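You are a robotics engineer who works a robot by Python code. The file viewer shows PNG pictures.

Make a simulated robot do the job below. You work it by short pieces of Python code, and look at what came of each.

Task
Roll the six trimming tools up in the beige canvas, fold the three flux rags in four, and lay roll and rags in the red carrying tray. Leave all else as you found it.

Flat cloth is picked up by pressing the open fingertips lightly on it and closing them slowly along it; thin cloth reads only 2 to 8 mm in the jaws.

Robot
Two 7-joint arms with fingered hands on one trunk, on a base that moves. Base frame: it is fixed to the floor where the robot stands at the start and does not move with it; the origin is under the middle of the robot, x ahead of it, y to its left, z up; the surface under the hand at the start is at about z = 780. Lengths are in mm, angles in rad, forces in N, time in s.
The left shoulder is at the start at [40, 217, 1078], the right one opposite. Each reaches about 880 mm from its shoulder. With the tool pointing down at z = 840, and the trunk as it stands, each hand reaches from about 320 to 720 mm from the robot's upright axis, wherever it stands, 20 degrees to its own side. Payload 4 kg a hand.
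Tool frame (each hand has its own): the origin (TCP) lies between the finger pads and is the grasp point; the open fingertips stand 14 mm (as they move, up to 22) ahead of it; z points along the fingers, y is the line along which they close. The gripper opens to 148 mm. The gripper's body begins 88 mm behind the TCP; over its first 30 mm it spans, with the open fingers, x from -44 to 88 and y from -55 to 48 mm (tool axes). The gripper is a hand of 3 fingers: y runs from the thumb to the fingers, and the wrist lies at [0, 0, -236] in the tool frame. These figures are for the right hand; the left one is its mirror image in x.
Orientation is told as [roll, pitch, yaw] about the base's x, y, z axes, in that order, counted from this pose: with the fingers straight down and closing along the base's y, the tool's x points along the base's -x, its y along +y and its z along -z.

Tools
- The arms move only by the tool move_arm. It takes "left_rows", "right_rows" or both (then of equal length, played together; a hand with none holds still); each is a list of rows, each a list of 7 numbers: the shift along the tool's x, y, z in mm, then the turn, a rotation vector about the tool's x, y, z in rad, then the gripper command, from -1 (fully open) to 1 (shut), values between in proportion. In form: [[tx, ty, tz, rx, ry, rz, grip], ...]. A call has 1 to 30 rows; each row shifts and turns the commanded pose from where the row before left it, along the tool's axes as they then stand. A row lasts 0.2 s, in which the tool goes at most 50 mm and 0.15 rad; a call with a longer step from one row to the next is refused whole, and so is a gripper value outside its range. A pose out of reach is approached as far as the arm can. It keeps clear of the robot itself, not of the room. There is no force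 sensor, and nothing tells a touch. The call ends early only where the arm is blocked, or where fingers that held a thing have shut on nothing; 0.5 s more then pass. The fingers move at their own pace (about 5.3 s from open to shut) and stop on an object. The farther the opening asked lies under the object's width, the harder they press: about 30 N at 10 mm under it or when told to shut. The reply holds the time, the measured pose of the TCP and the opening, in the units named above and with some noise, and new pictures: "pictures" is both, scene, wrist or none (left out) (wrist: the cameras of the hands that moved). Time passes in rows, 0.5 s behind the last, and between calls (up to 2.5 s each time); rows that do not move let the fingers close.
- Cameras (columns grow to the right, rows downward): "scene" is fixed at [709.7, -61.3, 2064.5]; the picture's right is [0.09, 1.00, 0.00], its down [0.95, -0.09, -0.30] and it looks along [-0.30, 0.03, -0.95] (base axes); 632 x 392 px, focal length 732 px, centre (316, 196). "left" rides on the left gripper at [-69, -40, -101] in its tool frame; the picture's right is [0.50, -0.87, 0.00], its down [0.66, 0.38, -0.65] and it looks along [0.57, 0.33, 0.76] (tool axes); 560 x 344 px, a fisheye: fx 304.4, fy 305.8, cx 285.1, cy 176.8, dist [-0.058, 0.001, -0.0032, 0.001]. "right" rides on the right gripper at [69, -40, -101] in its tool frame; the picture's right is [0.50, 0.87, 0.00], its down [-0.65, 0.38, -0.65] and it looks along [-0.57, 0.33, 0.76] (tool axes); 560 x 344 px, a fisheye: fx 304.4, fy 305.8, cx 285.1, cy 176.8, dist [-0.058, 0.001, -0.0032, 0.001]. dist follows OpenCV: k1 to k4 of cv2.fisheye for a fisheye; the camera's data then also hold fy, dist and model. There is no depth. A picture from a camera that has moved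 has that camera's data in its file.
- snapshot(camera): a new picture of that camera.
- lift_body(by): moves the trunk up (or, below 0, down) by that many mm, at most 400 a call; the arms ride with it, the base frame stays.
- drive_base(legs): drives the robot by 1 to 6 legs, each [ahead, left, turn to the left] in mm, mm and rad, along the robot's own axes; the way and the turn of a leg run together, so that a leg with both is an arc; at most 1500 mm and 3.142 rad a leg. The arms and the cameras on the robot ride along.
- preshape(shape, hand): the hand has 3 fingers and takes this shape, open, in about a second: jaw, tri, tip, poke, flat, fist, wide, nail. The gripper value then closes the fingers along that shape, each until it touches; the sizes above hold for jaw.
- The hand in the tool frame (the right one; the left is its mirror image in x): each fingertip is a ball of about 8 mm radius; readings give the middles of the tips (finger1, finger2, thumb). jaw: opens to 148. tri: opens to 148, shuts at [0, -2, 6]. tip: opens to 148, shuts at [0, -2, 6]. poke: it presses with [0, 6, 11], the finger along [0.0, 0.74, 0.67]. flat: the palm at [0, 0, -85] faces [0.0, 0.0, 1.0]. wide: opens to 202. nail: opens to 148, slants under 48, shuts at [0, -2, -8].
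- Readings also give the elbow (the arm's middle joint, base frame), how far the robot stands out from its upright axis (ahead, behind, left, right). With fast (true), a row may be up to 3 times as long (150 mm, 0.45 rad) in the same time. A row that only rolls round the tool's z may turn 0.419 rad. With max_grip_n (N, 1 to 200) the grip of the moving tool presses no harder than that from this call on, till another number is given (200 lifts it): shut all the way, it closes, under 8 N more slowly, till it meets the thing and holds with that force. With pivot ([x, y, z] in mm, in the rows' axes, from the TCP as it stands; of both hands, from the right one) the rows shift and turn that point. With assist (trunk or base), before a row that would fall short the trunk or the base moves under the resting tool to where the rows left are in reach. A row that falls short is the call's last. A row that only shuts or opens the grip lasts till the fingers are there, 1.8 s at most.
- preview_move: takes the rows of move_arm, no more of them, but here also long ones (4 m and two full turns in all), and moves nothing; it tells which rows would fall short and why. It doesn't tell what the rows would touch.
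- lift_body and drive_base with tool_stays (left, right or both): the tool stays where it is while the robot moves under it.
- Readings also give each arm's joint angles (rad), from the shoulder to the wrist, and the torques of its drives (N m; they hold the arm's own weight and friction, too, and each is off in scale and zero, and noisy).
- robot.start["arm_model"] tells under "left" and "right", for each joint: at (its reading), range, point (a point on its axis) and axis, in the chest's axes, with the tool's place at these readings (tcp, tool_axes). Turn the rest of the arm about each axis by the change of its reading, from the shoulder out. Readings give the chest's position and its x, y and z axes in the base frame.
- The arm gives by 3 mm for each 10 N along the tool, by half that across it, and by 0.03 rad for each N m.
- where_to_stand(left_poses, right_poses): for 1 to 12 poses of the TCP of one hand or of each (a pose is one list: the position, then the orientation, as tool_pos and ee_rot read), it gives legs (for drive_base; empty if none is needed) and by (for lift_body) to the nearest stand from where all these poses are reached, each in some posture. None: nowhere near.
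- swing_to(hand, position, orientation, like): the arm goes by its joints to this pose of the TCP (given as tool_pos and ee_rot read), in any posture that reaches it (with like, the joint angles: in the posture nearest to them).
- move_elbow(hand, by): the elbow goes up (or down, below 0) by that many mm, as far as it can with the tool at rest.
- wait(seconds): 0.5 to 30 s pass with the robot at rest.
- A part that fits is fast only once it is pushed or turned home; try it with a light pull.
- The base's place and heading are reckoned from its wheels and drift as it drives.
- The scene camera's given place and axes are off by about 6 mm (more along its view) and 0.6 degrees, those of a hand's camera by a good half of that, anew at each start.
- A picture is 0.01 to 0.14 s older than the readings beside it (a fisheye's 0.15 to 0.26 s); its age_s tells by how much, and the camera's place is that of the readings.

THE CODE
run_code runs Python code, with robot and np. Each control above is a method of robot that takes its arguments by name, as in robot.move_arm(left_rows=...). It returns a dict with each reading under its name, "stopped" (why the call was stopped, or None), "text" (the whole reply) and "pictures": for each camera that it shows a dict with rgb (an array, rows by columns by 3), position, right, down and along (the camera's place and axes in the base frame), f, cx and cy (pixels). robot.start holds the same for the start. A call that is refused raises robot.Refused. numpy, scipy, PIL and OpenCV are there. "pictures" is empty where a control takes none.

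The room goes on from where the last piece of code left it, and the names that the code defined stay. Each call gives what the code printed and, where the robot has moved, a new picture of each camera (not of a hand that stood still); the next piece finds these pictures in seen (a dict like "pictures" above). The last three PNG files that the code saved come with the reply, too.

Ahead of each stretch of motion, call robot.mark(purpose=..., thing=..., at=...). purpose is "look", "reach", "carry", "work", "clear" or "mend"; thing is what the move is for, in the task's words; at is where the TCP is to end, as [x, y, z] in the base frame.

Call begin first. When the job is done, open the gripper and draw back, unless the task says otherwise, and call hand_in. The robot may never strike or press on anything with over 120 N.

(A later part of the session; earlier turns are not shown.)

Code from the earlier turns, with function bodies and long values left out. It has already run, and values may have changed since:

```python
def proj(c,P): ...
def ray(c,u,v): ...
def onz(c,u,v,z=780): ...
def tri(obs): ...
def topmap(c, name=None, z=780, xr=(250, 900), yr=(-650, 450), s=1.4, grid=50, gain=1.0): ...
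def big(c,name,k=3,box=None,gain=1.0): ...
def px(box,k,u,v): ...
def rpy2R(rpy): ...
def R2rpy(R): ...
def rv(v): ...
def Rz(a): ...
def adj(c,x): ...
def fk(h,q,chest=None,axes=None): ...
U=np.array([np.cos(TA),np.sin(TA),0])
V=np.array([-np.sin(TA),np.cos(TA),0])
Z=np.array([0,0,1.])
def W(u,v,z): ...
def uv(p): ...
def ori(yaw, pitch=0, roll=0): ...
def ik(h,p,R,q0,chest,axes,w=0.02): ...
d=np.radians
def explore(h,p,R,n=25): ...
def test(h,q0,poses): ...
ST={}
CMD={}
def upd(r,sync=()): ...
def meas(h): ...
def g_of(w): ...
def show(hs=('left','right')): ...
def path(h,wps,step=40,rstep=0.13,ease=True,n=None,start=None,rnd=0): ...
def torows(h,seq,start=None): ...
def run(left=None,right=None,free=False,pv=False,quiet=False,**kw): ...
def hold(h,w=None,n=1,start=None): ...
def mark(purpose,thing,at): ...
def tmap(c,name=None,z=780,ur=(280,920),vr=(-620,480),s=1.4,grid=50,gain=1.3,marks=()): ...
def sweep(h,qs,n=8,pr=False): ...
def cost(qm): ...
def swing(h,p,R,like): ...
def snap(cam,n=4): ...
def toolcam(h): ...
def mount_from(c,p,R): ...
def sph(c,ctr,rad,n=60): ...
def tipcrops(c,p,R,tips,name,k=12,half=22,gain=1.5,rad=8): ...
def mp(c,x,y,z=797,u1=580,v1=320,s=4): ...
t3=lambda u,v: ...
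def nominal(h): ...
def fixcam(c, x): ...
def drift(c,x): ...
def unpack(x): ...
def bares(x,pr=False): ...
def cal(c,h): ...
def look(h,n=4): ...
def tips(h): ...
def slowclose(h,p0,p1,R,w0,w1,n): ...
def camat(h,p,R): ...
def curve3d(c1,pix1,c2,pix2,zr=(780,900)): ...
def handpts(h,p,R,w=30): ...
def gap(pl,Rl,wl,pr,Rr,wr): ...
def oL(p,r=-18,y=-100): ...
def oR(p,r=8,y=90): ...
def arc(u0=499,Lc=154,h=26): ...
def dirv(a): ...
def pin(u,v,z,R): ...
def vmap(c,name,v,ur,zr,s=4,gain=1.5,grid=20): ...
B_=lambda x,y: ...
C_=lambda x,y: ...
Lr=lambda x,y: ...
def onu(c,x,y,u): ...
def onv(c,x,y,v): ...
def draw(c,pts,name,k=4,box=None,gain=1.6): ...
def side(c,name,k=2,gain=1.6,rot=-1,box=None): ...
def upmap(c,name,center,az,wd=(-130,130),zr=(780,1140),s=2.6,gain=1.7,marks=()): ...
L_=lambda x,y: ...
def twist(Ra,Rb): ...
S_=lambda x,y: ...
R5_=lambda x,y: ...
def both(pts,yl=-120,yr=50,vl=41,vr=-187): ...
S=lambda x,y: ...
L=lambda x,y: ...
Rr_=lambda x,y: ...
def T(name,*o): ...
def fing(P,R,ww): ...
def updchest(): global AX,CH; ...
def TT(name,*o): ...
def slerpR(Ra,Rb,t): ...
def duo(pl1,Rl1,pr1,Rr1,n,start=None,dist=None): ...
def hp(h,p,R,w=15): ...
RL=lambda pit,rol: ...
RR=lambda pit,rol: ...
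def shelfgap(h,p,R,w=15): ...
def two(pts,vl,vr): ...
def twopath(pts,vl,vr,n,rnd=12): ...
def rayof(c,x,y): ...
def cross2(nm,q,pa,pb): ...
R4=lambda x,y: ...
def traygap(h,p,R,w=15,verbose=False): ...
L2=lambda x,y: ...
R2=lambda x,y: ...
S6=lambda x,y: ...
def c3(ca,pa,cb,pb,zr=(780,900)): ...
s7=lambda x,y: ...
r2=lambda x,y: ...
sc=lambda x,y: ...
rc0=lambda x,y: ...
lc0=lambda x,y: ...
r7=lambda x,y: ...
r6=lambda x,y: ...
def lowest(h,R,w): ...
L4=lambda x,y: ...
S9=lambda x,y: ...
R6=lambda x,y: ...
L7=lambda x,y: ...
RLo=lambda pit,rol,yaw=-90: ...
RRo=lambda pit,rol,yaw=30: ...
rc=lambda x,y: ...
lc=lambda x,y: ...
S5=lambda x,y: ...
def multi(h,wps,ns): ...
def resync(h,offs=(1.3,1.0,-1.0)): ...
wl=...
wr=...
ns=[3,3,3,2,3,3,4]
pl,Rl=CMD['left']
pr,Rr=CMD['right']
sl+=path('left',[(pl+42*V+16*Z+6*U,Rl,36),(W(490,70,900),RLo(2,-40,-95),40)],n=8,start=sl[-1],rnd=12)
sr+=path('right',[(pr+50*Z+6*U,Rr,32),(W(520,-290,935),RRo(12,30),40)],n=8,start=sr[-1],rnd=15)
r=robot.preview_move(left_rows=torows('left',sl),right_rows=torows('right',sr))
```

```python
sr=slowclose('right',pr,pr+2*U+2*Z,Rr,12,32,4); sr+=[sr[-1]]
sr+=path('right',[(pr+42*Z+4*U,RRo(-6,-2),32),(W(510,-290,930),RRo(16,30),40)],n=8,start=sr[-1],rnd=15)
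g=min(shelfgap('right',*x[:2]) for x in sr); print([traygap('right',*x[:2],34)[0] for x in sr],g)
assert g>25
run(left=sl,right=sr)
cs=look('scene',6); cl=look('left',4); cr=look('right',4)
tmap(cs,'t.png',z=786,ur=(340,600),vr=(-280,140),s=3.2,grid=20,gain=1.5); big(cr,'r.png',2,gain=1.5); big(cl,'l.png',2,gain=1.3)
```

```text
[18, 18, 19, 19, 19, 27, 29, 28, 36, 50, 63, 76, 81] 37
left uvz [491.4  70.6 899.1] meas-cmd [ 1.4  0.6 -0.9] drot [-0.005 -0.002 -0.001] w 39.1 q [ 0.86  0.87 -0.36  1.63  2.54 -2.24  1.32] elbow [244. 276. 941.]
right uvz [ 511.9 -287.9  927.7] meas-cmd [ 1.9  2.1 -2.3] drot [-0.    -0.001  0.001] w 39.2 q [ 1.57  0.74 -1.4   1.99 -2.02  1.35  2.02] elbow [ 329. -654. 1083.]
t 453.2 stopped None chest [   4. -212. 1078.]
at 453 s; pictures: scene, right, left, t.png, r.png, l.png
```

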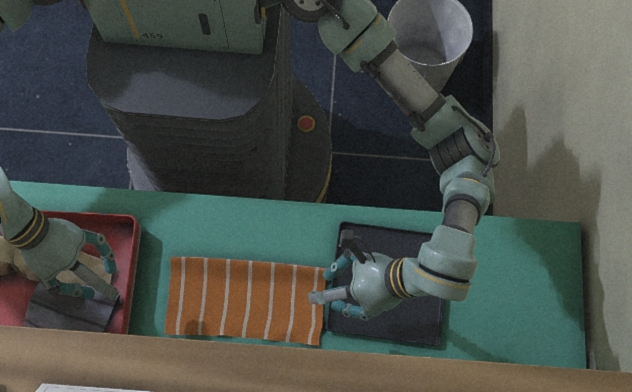

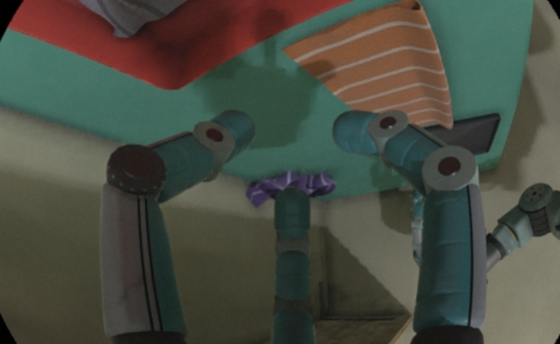

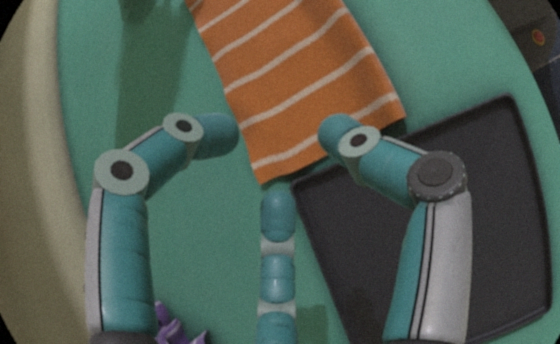

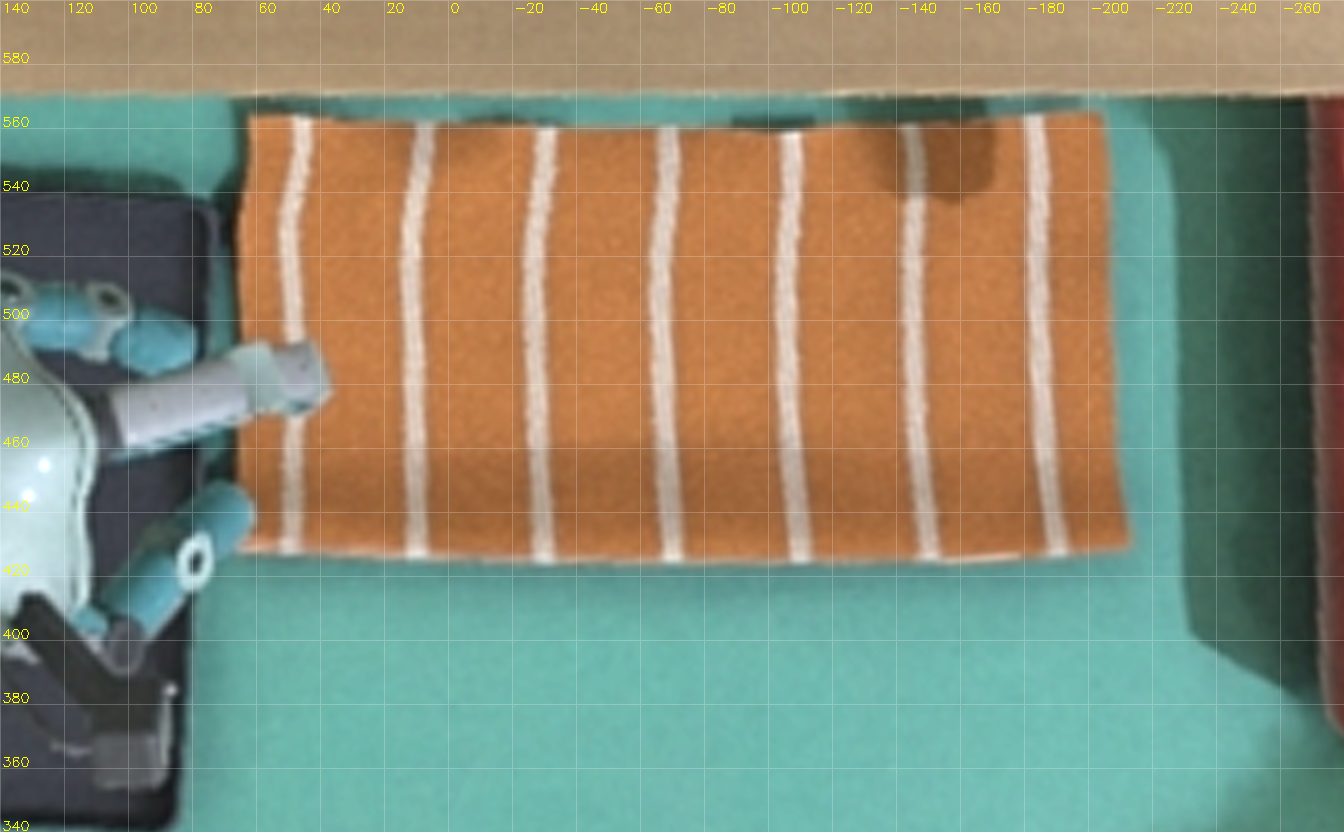

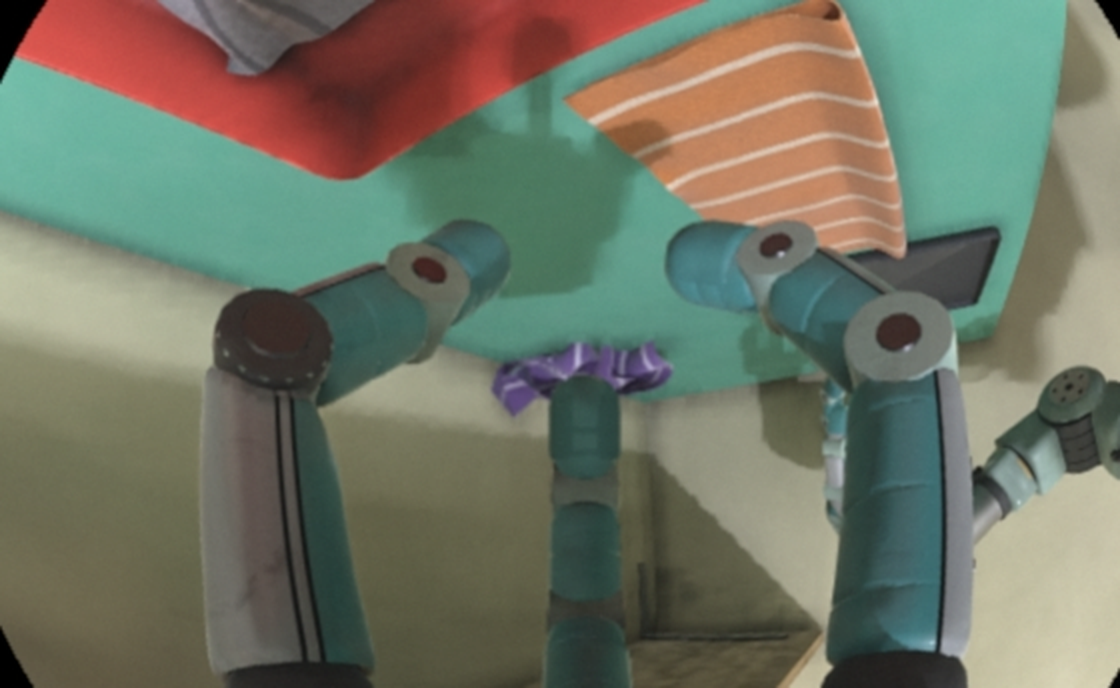

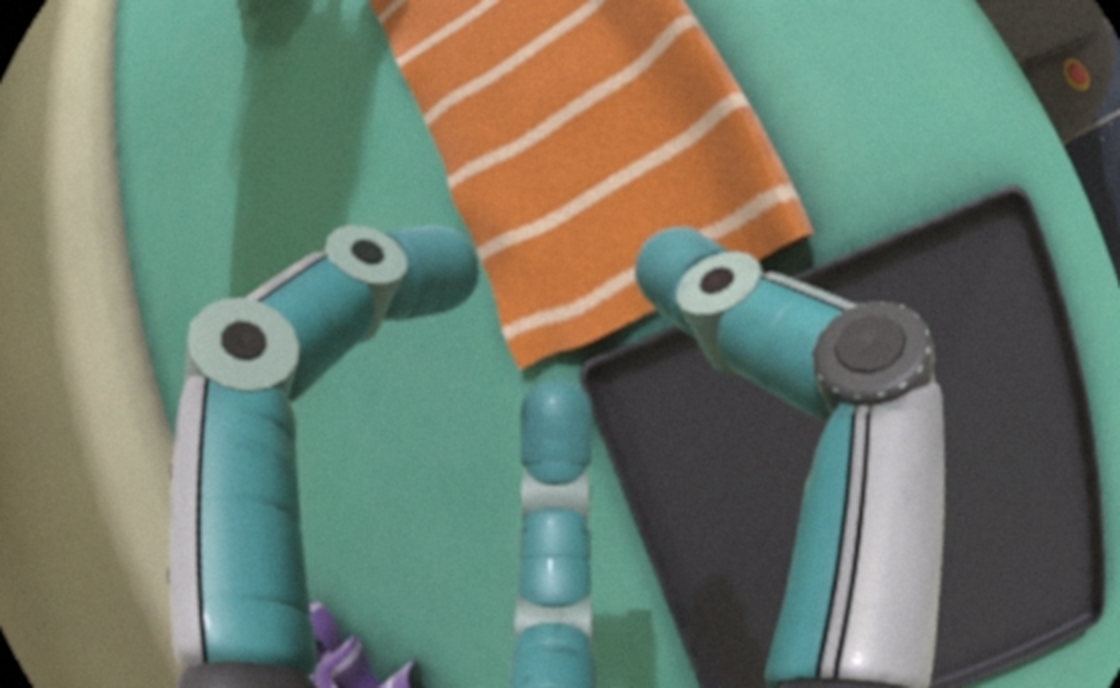

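```python
Rf=RL(0,0)
sl=path('left',[(W(445,-120,890),RLo(0,-12,-135),42),(W(437,-194,845),Rf,42)],n=12,rnd=30)
sr=path('right',[(W(505,-345,930),RRo(18,45),40)],n=12)
g=min(gap(l[0],l[1],42,r_[0],r_[1],40)[0] for l,r_ in zip(sl,sr)); print(g,traygap('left',W(437,-194,797),Rf,42))
assert g>25
mark('reach','orange flux rag: folded corner',W(437,-196,797))
run(left=sl,right=sr)
cs=look('scene',6); cl=look('left',6); cr=look('right',6)
tmap(cl,'t.png',z=790,ur=(390,580),vr=(-280,-100),s=5,grid=10,gain=1.5); big(cr,'r.png',2,gain=1.5)
```

```text
96.5 (18, 782)
left uvz [ 439.1 -192.   845.3] meas-cmd [2.1 2.  0.3] drot [-0.004  0.    -0.   ] w 40.9 q [ 1.34  0.27 -1.24  1.86  2.32 -2.4   1.38] elbow [ 392.   74. 1003.]
right uvz [ 506.6 -342.6  927.7] meas-cmd [ 1.6  2.4 -2.3] drot [ 0.004 -0.002  0.005] w 39.2 q [ 1.35  0.98 -1.24  2.03 -1.8   1.08  1.88] elbow [ 261. -718. 1039.]
t 457.0 stopped None chest [   4. -214. 1077.]
at 457 s; pictures: scene, right, left, t.png, r.png
```

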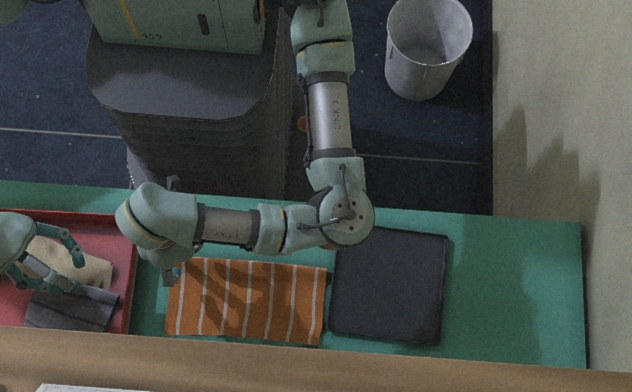

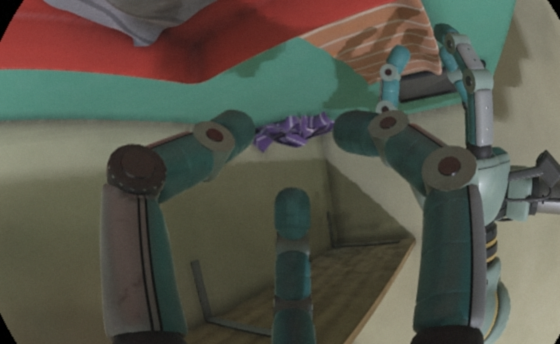

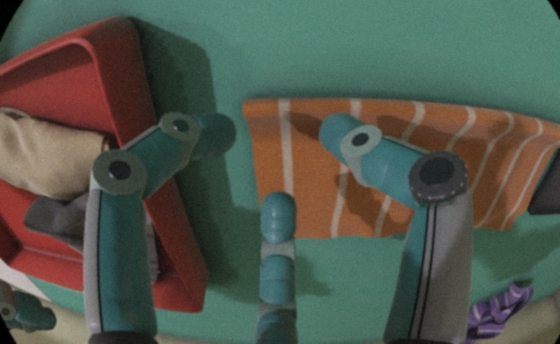

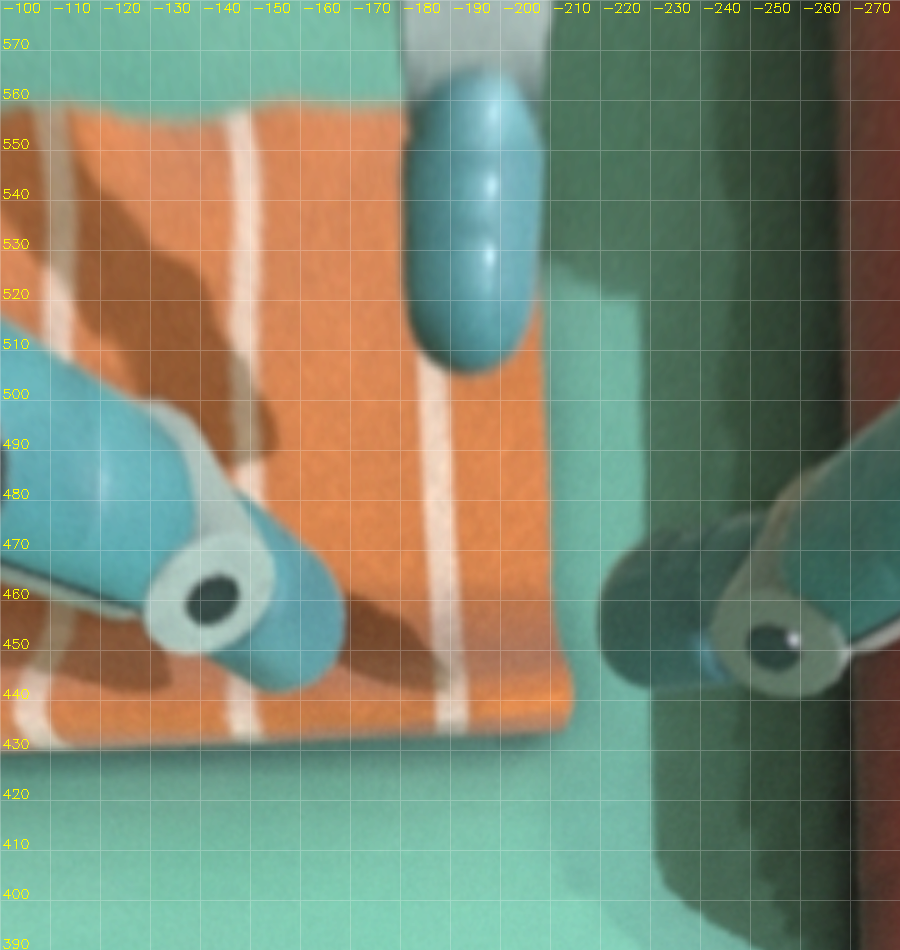

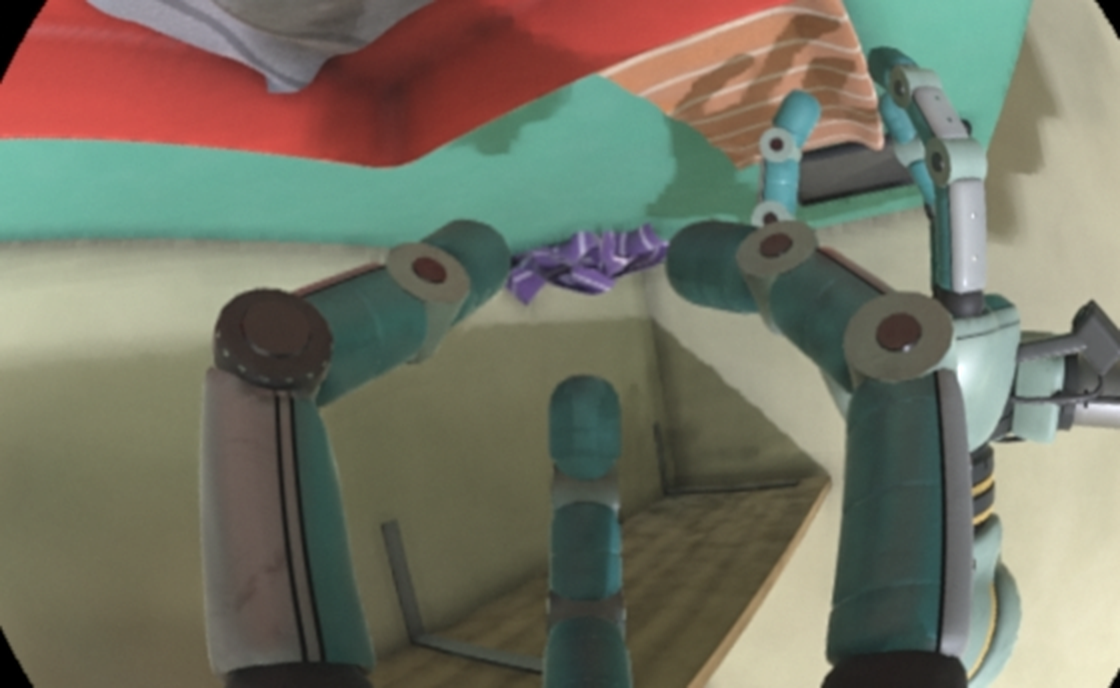

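```python
p0=W(430,-200,797.2); p1=W(435,-200,797.4)
print(traygap('left',p0+2*V,Rf,42))
sl=path('left',[(p0,Rf,42)],n=5)
sl+=slowclose('left',p0,p1,Rf,42,0,8); sl+=[sl[-1]]*2
run(left=sl,max_grip_n=20)
print(ST['left_fingertips'])
cl=look('left',6); big(cl,'l.png',4,box=(150,60,420,260),gain=1.6)
```

```text
(14, 782)
left uvz [ 436.3 -197.9  797.5] meas-cmd [1.3 2.1 0.1] drot [-0.004  0.    -0.   ] w 17.1 q [ 1.2   0.26 -1.23  1.84  2.19 -2.4   1.35] elbow [380.  67. 958.]
t 461.6 stopped None chest [   4. -214. 1077.]
[[-6.8, 2.4, 2.1], [6.2, 4.6, 2.3], [-0.3, -10.3, 3.0]]
at 462 s; pictures: scene, left, l.png
```

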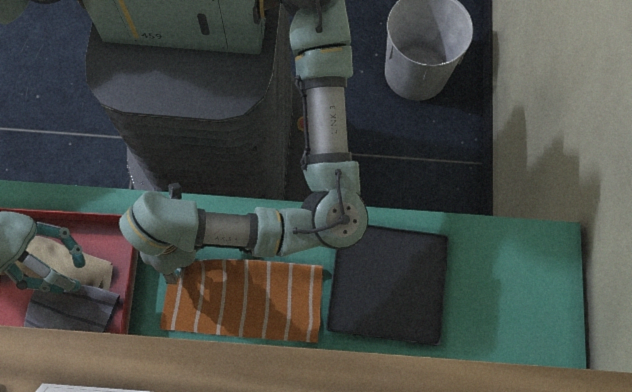

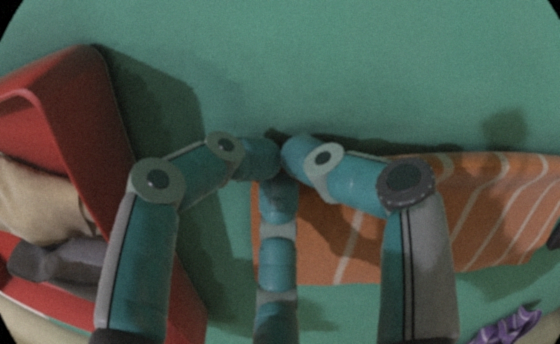

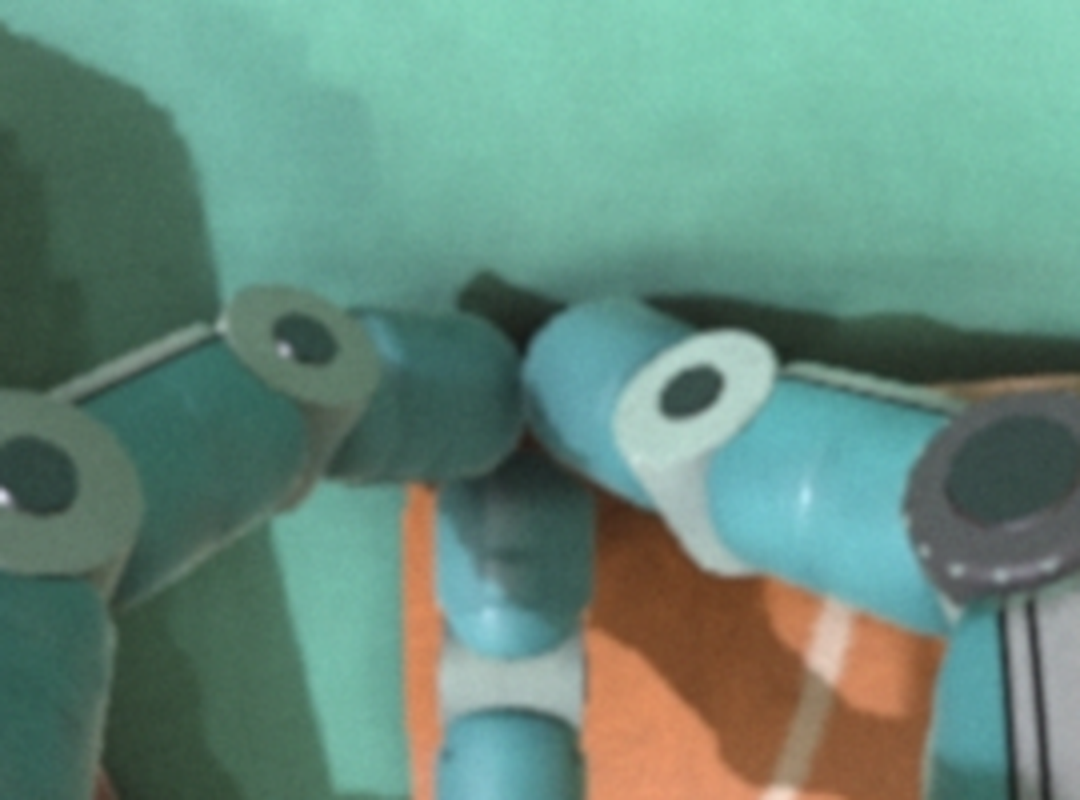

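```python
sl=path('left',[(W(445,-190,850),RL(2,-3)),(W(490,-135,935),RL(12,-18)),(W(525,-72,997),RL(18,-32))],n=14,rnd=30)
sr=hold('right',None,5)+path('right',[(W(495,-255,905),RRo(14,58),44)],n=9)
g=min(gap(l[0],l[1],17,r_[0],r_[1],44)[0] for l,r_ in zip(sl,sr)); print(g,min(shelfgap('left',*x[:2]) for x in sl),min(traygap('right',*x[:2],44)[0] for x in sr))
test('right',ST['right_joint angles'],[('',*sr[-1][:2])])
assert g>25 and min(traygap('right',*x[:2],44)[0] for x in sr)>10
mark('carry','orange flux rag: lift the folded end',W(525,-72,997))
run(left=sl,right=sr)
print(ST['left_fingertips'])
```

```text
88.9 96 44
                       [ 1.17  0.84 -1.19  2.   -1.76  0.85  1.96] err 0.0 0.0 elbow [ 286. -680.  985.] wrist [ 438. -449. 1026.]
left uvz [526.2 -69.9 997.4] meas-cmd [1.2 2.1 0.4] drot [-0.005 -0.003 -0.002] w 17.1 q [ 1.17  0.6  -0.52  1.92  2.23 -2.25  0.91] elbow [336. 198. 980.]
right uvz [ 496.6 -251.6  902.9] meas-cmd [ 1.6  3.4 -2.1] drot [ 0.003 -0.003  0.002] w 43.0 q [ 1.18  0.83 -1.22  2.02 -1.78  0.83  2.  ] elbow [ 290. -681.  986.]
t 465.7 stopped None chest [   4. -213. 1077.]
[[-6.8, 2.4, 2.1], [6.2, 4.6, 2.3], [-0.3, -10.3, 3.0]]
at 466 s; pictures: scene, right, left
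```

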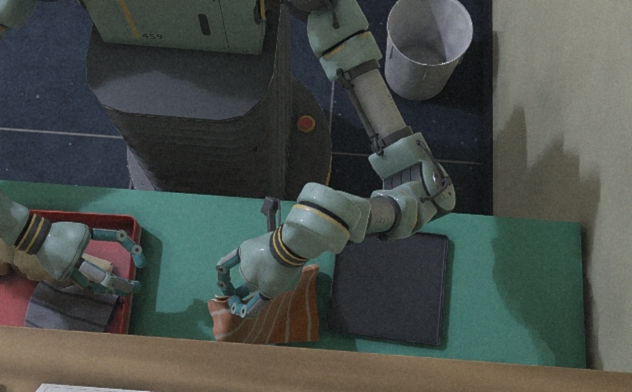

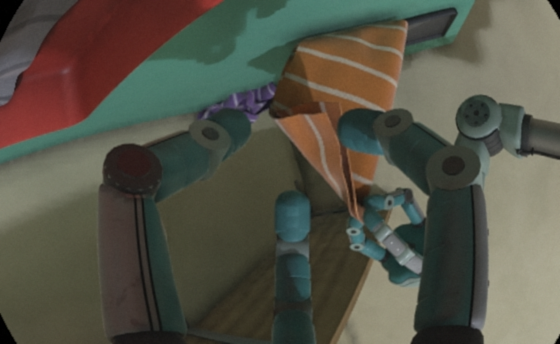

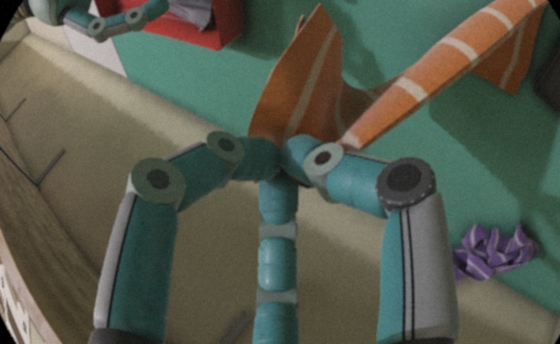

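```python
cs=look('scene',6); cl=look('left',6); cr=look('right',6)
big(cs,'s.png',7,box=(170,230,350,355),gain=1.7); big(cr,'r.png',2,gain=1.5); big(cl,'l.png',2,gain=1.4)
```

```text
at 467 s; pictures: s.png, r.png, l.png
```

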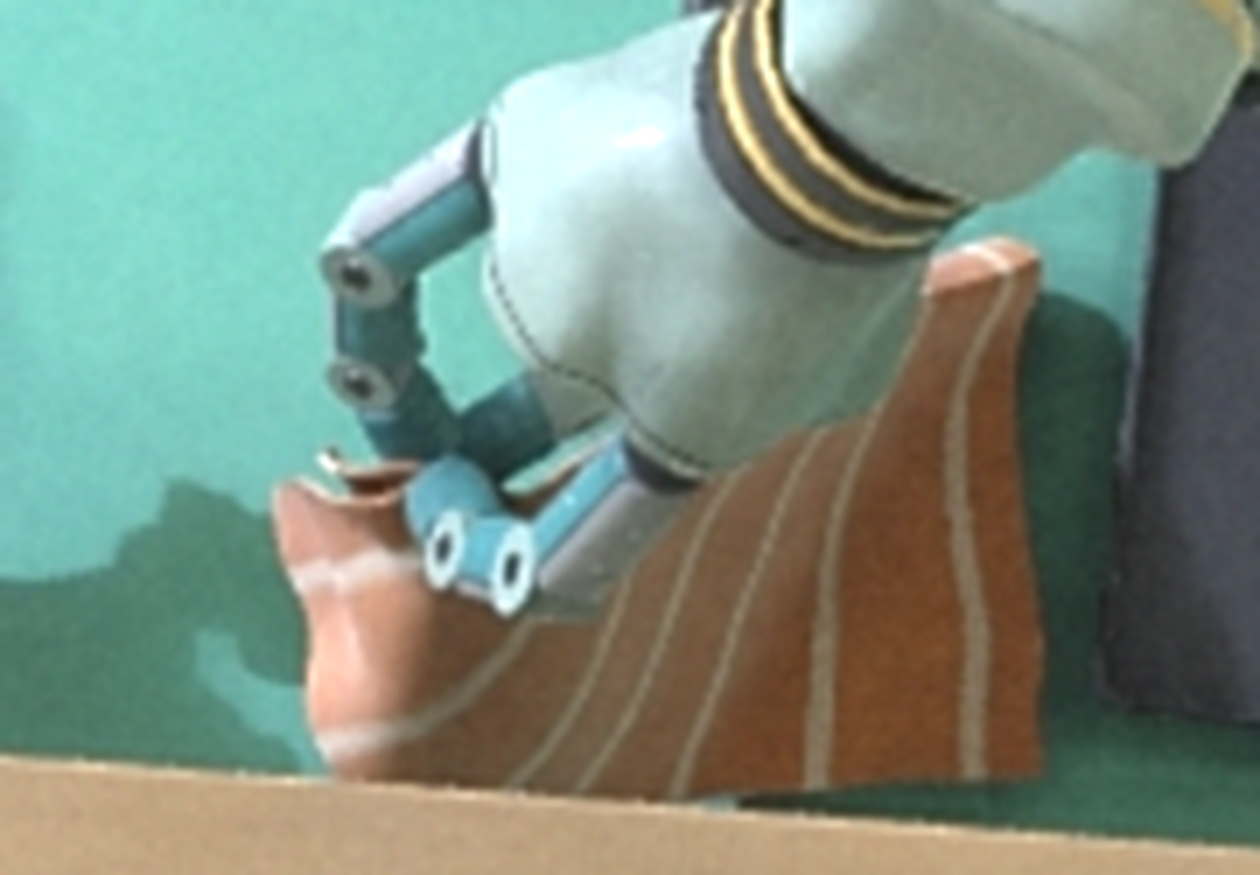

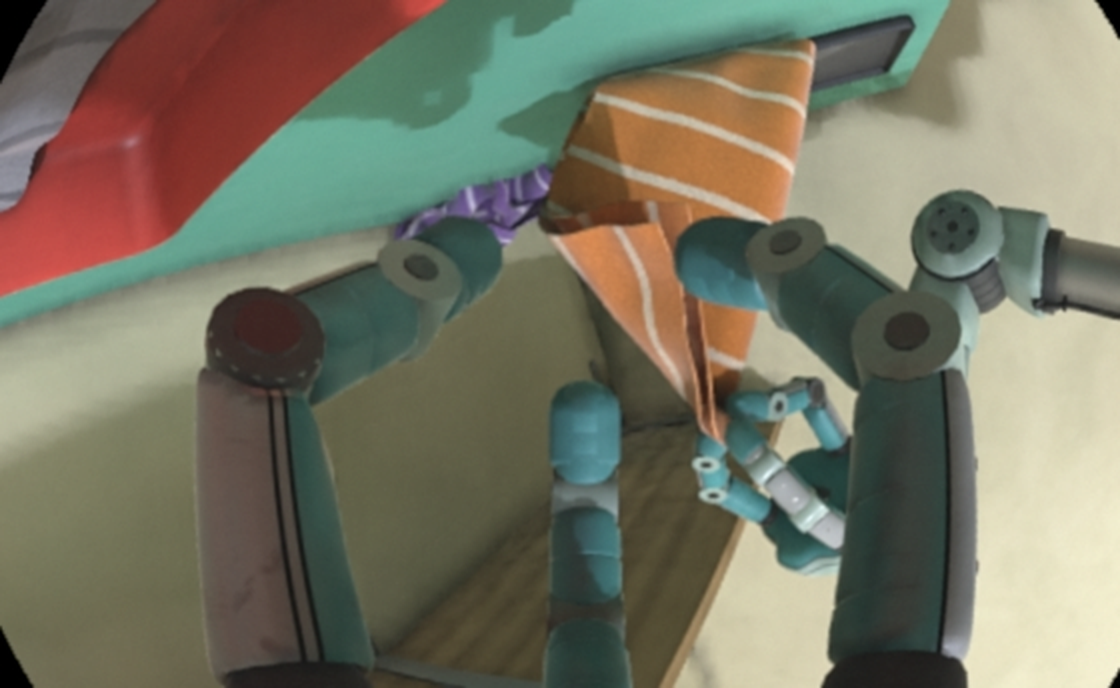

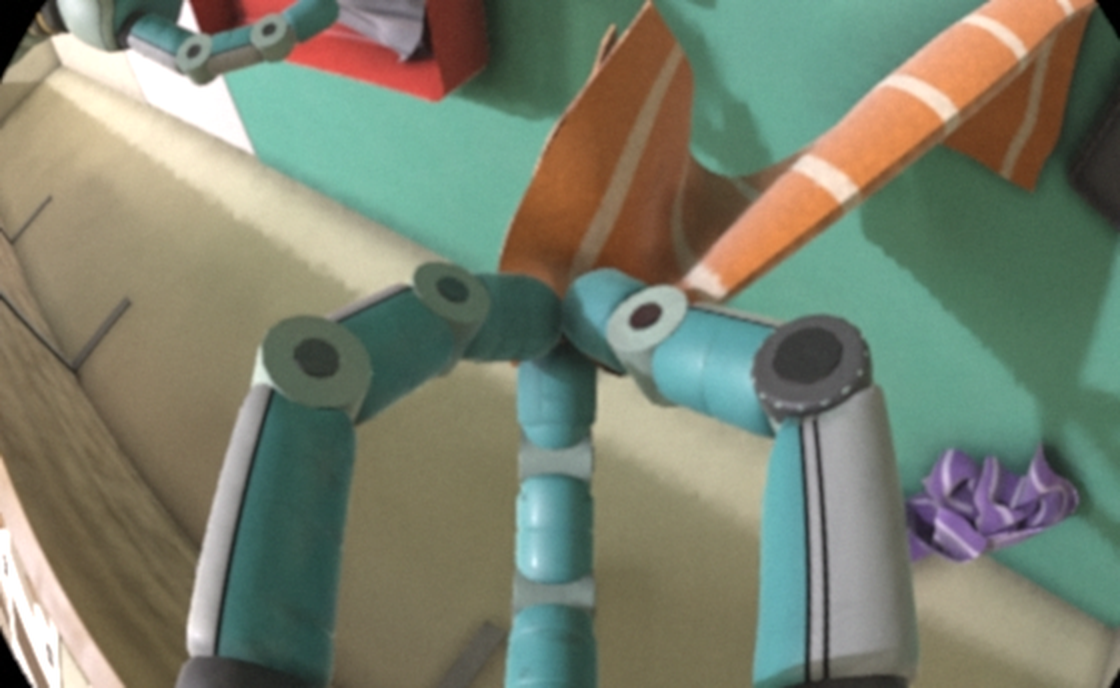

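```python
S7=lambda x,y:(cs,170+x/7-0.5,230+y/7-0.5)
Ct=TT('top',rc(659,222),lc(614,24),S7(280,485)); TT('top rl',rc(659,222),lc(614,24))
Cb=TT('bottom',rc(690,203),lc(651,2),S7(328,452)); TT('bottom rl',rc(690,203),lc(651,2))
s1b=TT('s1 bottom',rc(650,203),lc(682,48)); s1t=TT('s1 top',rc(617,226),S7(297,578)); TT('s2 top',rc(550,232),S7(322,748))
big(cr,'r.png',8,box=(255,80,395,230),gain=1.5)
```

```text
top [ 516.4 -120.7  883.5] [1.5 1.1 2. ]
top rl [ 517.5 -121.9  882.8] [0.3 0.3]
bottom [ 505.5 -110.2  879. ] [0.8 0.9 0.1]
bottom rl [ 505.6 -110.1  879. ] [0.8 0.8]
s1 bottom [ 525.3 -100.   872.3] [0.4 0.4]
s1 top [ 536.8 -114.7  878.6] [2. 2.]
s2 top [ 574.2 -105.9  870.4] [2.2 2.2]
at 467 s; pictures: r.png
```

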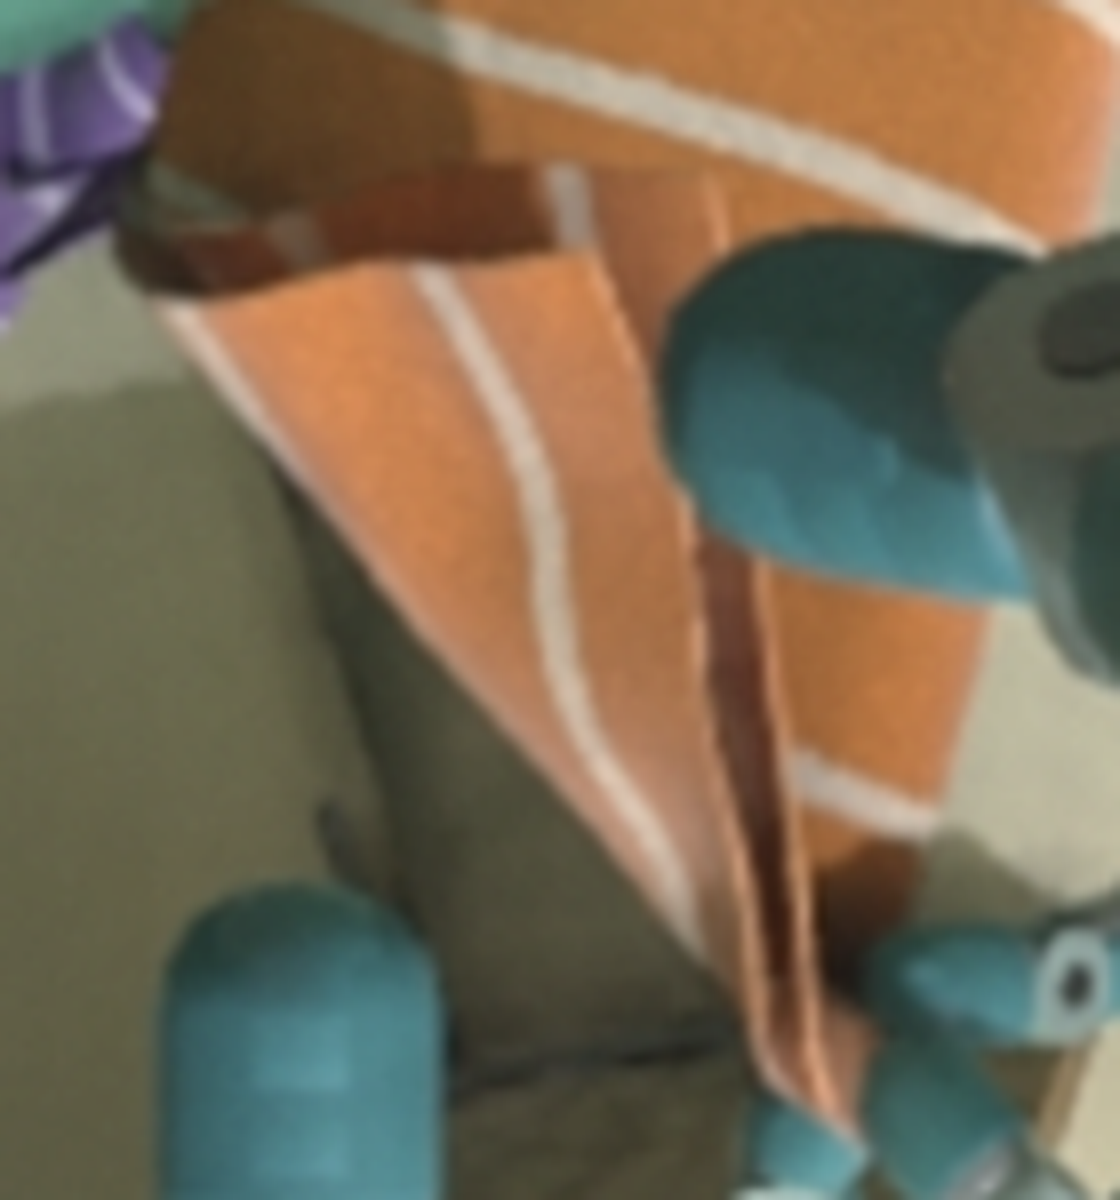

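```python
C0=(Ct+Cb)/2; e1=meas('left')[0]-C0; e1/=np.linalg.norm(e1); e2=(s1b+s1t)/2-C0; e2-=e1*(e1@e2); e2/=np.linalg.norm(e2); nn=np.cross(e2,e1); E=np.array([e1,e2,nn])
Pc=C0+13*e1+14*e2; print(uv(Pc),np.round([nn@U,nn@V,nn[2]],2))
Rb=Rz(d(-48))@ori(d(90),0,d(64)); zz=Rb[:,2]; print('z in sheet',np.round(E@zz,2))
Pt=Pc-5*zz; pre=Pt-48*e2+8*Z
for nm,P_ in (('pre',pre),('P',Pt-3*nn)):
  for f_,t in [('f1',[0.866,0.5,0]),('f2',[-0.866,0.5,0]),('th',[0,-1,0])]:
    q=P_+Rb@(np.array(t)*(64/2+8)+[0,0,6]); print(nm,f_,np.round(uv(q),0),np.round(E@(q-C0)))
print(gap(*CMD['left'],17,Pt,Rb,64))
sr=path('right',[(W(470,-190,900),Rz(d(-30))@ori(d(68),0,d(62)),60),(pre,Rb,64)],n=12,rnd=25)
test('right',ST['right_joint angles'],[(str(i),*sr[i][:2]) for i in (3,7,11)]+[('P',Pt,Rb)])
print(min(traygap('right',*x[:2],64)[0] for x in sr))
```

```text
[ 525.06622311 -105.72485072  889.65873986] [ 0.42 -0.86  0.28]
z in sheet [-0.11  0.93 -0.36]
pre f1 [ 458. -118.  878.] [-10. -48. -21.]
pre f2 [481. -97. 941.] [ 58. -36. -12.]
pre th [ 509. -152.  910.] [ 13. -22.  39.]
P f1 [500. -98. 857.] [-17.   3. -27.]
P f2 [522. -78. 920.] [ 50.  14. -17.]
P th [ 551. -132.  888.] [ 5. 28. 34.]
(np.float64(29.9), (np.int64(0), np.int64(17)))
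3                      [ 1.13  0.76 -1.21  2.16 -2.26  0.88  2.19] err 0.0 0.0 elbow [ 299. -659.  969.] wrist [ 396. -402. 1020.]
7                      [ 1.12  0.6  -1.26  2.28 -2.82  1.14  2.29] err 0.0 0.0 elbow [ 328. -609.  949.] wrist [ 354. -339. 1016.]
11                     [ 1.46  0.45 -1.55  2.2  -2.85  1.21  2.42] err 12.3 0.168 elbow [ 378. -558. 1043.] wrist [ 359. -279. 1049.]
P                      [ 1.36  0.4  -1.5   2.02 -2.85  1.1   2.33] err 10.1 0.146 elbow [ 378. -542. 1008.] wrist [ 398. -263. 1021.]
38
at 467 s; pictures: none, as the robot has not moved
```

```python
for ya,ro in [(-28,62),(-33,55),(-38,48),(-36,72)]:
    Rb=Rz(d(ya))@ori(d(90),0,d(ro)); zz=Rb[:,2]; Pt=Pc-5*zz; pre=Pt-48*e2+8*Z
    print(ya,ro,'z in sheet',np.round(E@zz,2),gap(*CMD['left'],17,Pt,Rb,64)[0],[np.round(E@(Pt-3*nn+Rb@(np.array(t)*40+[0,0,6])-C0)).tolist() for t in ([0.866,0.5,0],[-0.866,0.5,0],[0,-1,0])])
    test('right',ST['right_joint angles'],[('pre',pre,Rb),('P',Pt,Rb)])
    sr=path('right',[(pre,Rb,64)],n=12); sr+=path('right',[(Pt,Rb,64)],n=4,start=sr[-1])
    print(robot.preview_move(right_rows=torows('right',sr))['text'][:150])
```

```text
-28 62 z in sheet [-0.1   0.77 -0.63] 33.0 [[-20.0, -2.0, -19.0], [49.0, 6.0, -20.0], [10.0, 40.0, 28.0]]
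pre                    [ 1.21  0.52 -1.32  2.15 -2.64  0.98  1.96] err 0.0 0.0 elbow [ 351. -583.  970.] wrist [ 382. -311. 1023.]
P                      [ 1.21  0.46 -1.35  1.95 -2.54  0.86  1.87] err 0.0 0.0 elbow [ 358. -562.  964.] wrist [ 425. -293. 1003.]
every row is in reach
right fingertips at the last pose, as now bent (base frame): [[484.0, -187.0, 864.0], [499.0, -168.0, 910.0], [527.0, -205.0, 88
-33 55 z in sheet [-0.23  0.79 -0.56] 26.7 [[-19.0, -5.0, -18.0], [48.0, 12.0, -22.0], [9.0, 37.0, 29.0]]
pre                    [ 1.35  0.47 -1.41  2.16 -2.67  1.16  2.07] err 0.0 0.0 elbow [ 370. -565. 1009.] wrist [ 375. -288. 1048.]
P                      [ 1.32  0.41 -1.42  1.96 -2.6   1.04  1.98] err 0.0 0.0 elbow [ 375. -545.  997.] wrist [ 418. -271. 1028.]
every row is in reach
right fingertips at the last pose, as now bent (base frame): [[482.0, -187.0, 866.0], [502.0, -165.0, 909.0], [525.0, -207.0, 88
-38 48 z in sheet [-0.35  0.79 -0.5 ] 17.7 [[-17.0, -8.0, -18.0], [47.0, 18.0, -23.0], [8.0, 34.0, 31.0]]
pre                    [ 1.48  0.4  -1.49  2.13 -2.63  1.29  2.16] err 0.0 0.0 elbow [ 384. -542. 1051.] wrist [ 372. -264. 1071.]
P                      [ 1.44  0.35 -1.5   1.94 -2.58  1.18  2.08] err 0.0 0.0 elbow [ 388. -524. 1036.] wrist [ 415. -247. 1051.]
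every row is in reach
right fingertips at the last pose, as now bent (base frame): [[481.0, -187.0, 868.0], [506.0, -164.0, 906.0], [524.0, -209.0, 88
-36 72 z in sheet [ 0.06  0.86 -0.51] 40.6 [[-19.0, 4.0, -25.0], [50.0, 5.0, -16.0], [8.0, 35.0, 30.0]]
pre                    [ 0.71  0.35 -0.83  2.2  -2.85  1.21  1.56] err 3.7 0.051 elbow [ 281. -533.  826.] wrist [ 360. -317.  984.]
P                      [ 0.71  0.28 -0.84  2.03 -2.85  1.11  1.52] err 1.1 0.015 elbow [ 286. -508.  821.] wrist [ 394. -294.  964.]
every row is in reach
right fingertips at the last pose, as now bent (base frame): [[487.0, -182.0, 863.0], [498.0, -170.0, 912.0], [524.0, -208.0, 88
at 467 s; pictures: scene
```

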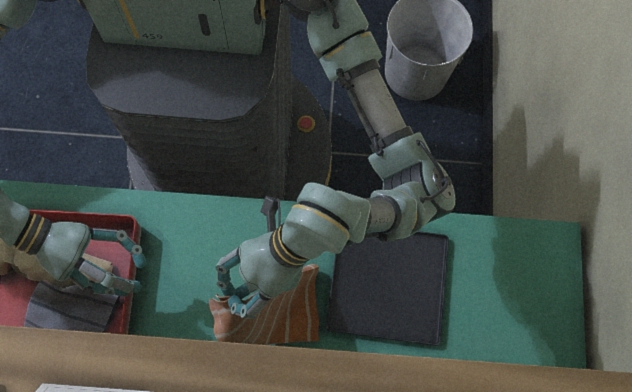

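```python
Rb=Rz(d(-33))@ori(d(90),0,d(60)); zz=Rb[:,2]; Pt=Pc-5*zz; pre=Pt-46*e2+8*Z-4*nn
sr=path('right',[(W(472,-190,905),Rz(d(-20))@ori(d(66),0,d(60)),60),(pre,Rb,64)],n=11,rnd=25)
mark('reach','orange flux rag: loose corners',Pt)
run(right=sr)
cr1=cr; cr=look('right',6); cl=look('left',6)
draw(cr,[('t',Ct),('b',Cb),('P',Pc)],'r.png',k=4,box=(160,20,440,260),gain=1.4); big(cl,'l.png',4,box=(170,0,420,170),gain=1.4)
```

```text
right uvz [ 480.8 -120.   908.7] meas-cmd [ 1.   2.4 -2.2] drot [ 0.002 -0.     0.004] w 63.2 q [ 1.29  0.47 -1.41  2.19 -2.8   1.11  2.14] elbow [ 366. -569.  989.]
t 470.4 stopped None chest [   4. -212. 1076.]
at 470 s; pictures: scene, right, r.png, l.png
```

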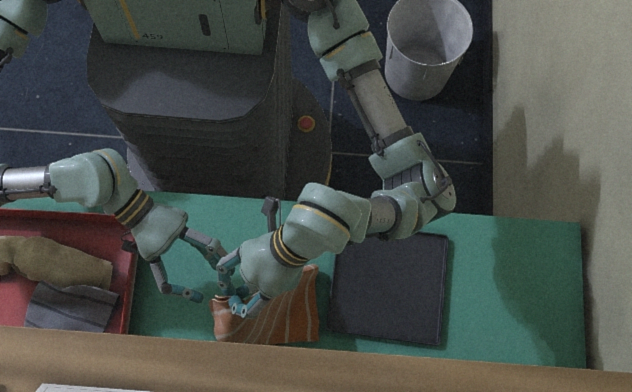

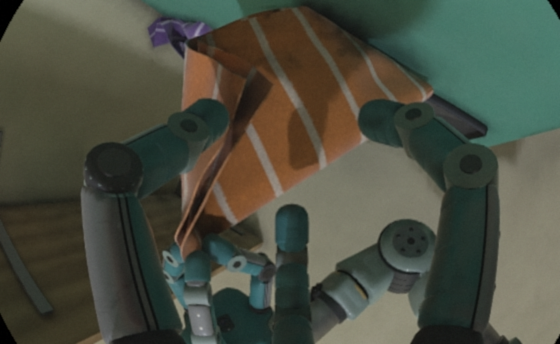

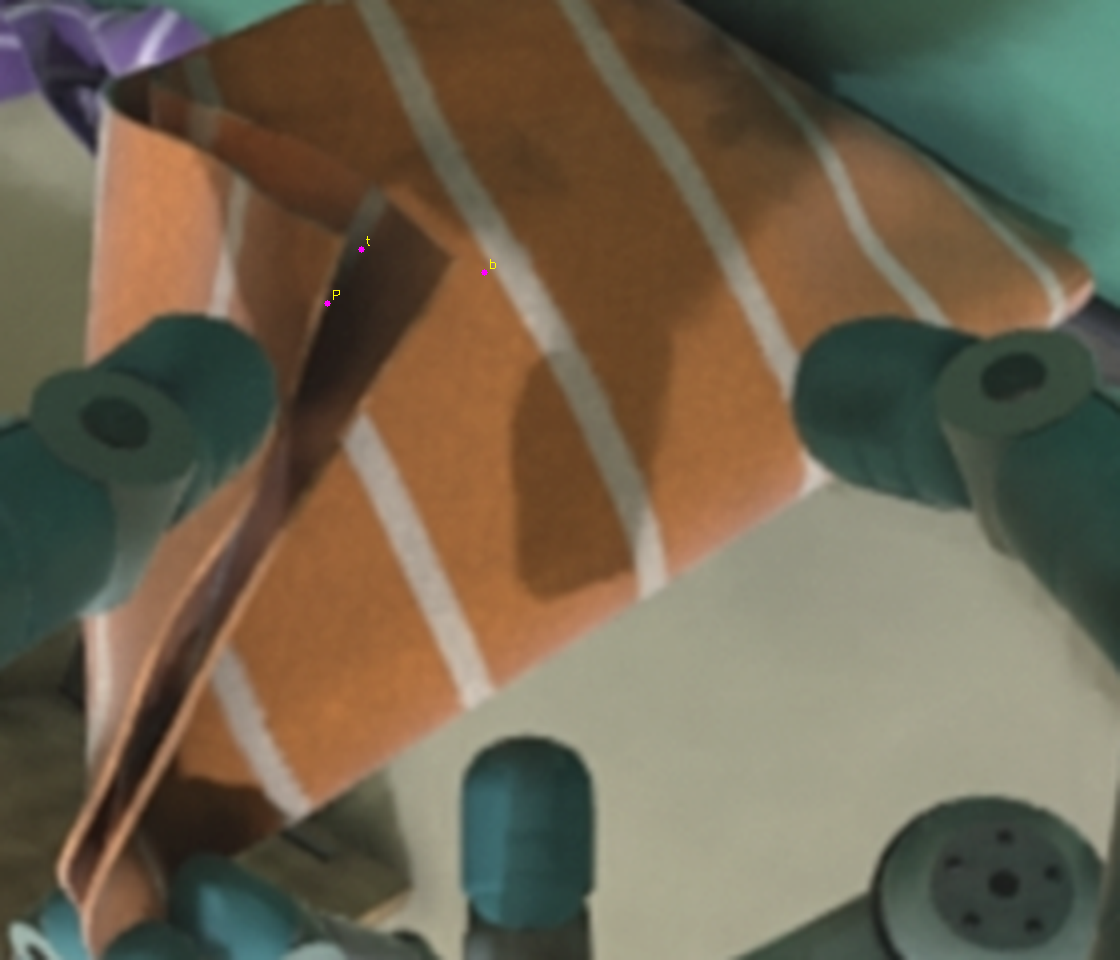

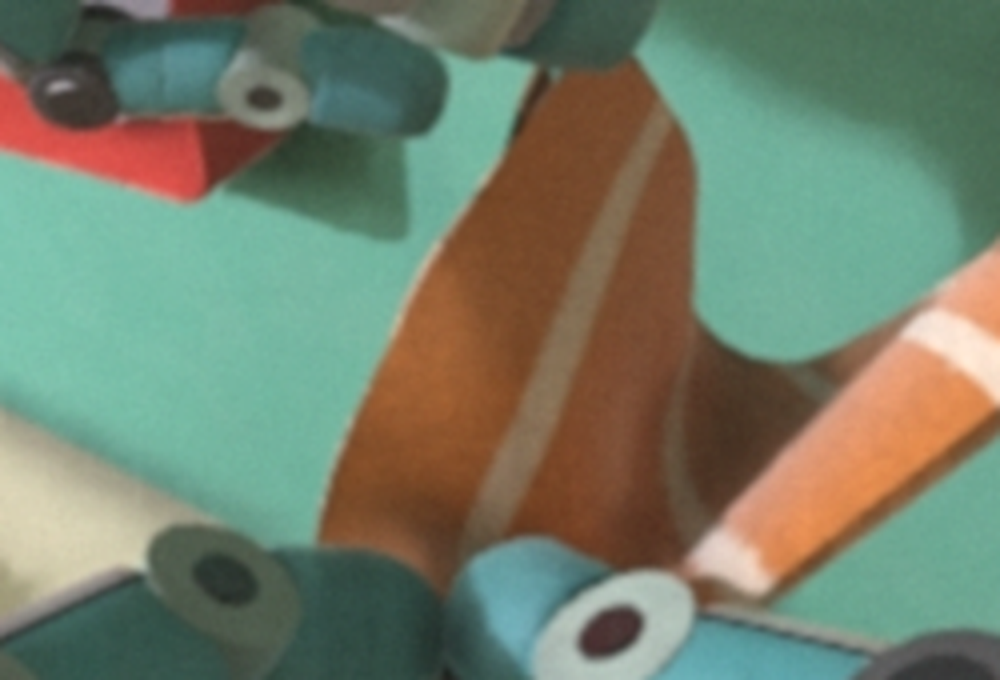

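```python
off=-1*U-2.4*V+2.2*Z
p1=Pt+2*nn+1*e2+off; p0=p1-5*nn
sr=path('right',[(p0,Rb,62)],n=5)
sr+=slowclose('right',p0,p1,Rb,62,0,9); sr+=[sr[-1]]*3
run(right=sr,max_grip_n=20)
print(ST['right_fingertips'], np.linalg.norm(meas('left')[0]-meas('right')[0]))
cr=look('right',6); cl=look('left',6)
big(cr,'r.png',4,box=(160,20,440,260),gain=1.5); big(cl,'l.png',4,box=(170,0,420,170),gain=1.4)
```

```text
right uvz [ 524.9 -111.2  892.3] meas-cmd [ 1.5  1.9 -2.4] drot [0.003 0.001 0.005] w 16.7 q [ 1.28  0.44 -1.43  2.   -2.7   0.96  2.07] elbow [ 369. -559.  985.]
t 475.3 stopped None chest [   5. -212. 1077.]
[[5.2, 2.9, 0.4], [-5.3, 4.6, 0.3], [-0.6, -11.4, 2.8]] 112.3163389716742
at 475 s; pictures: scene, right, r.png, l.png
```

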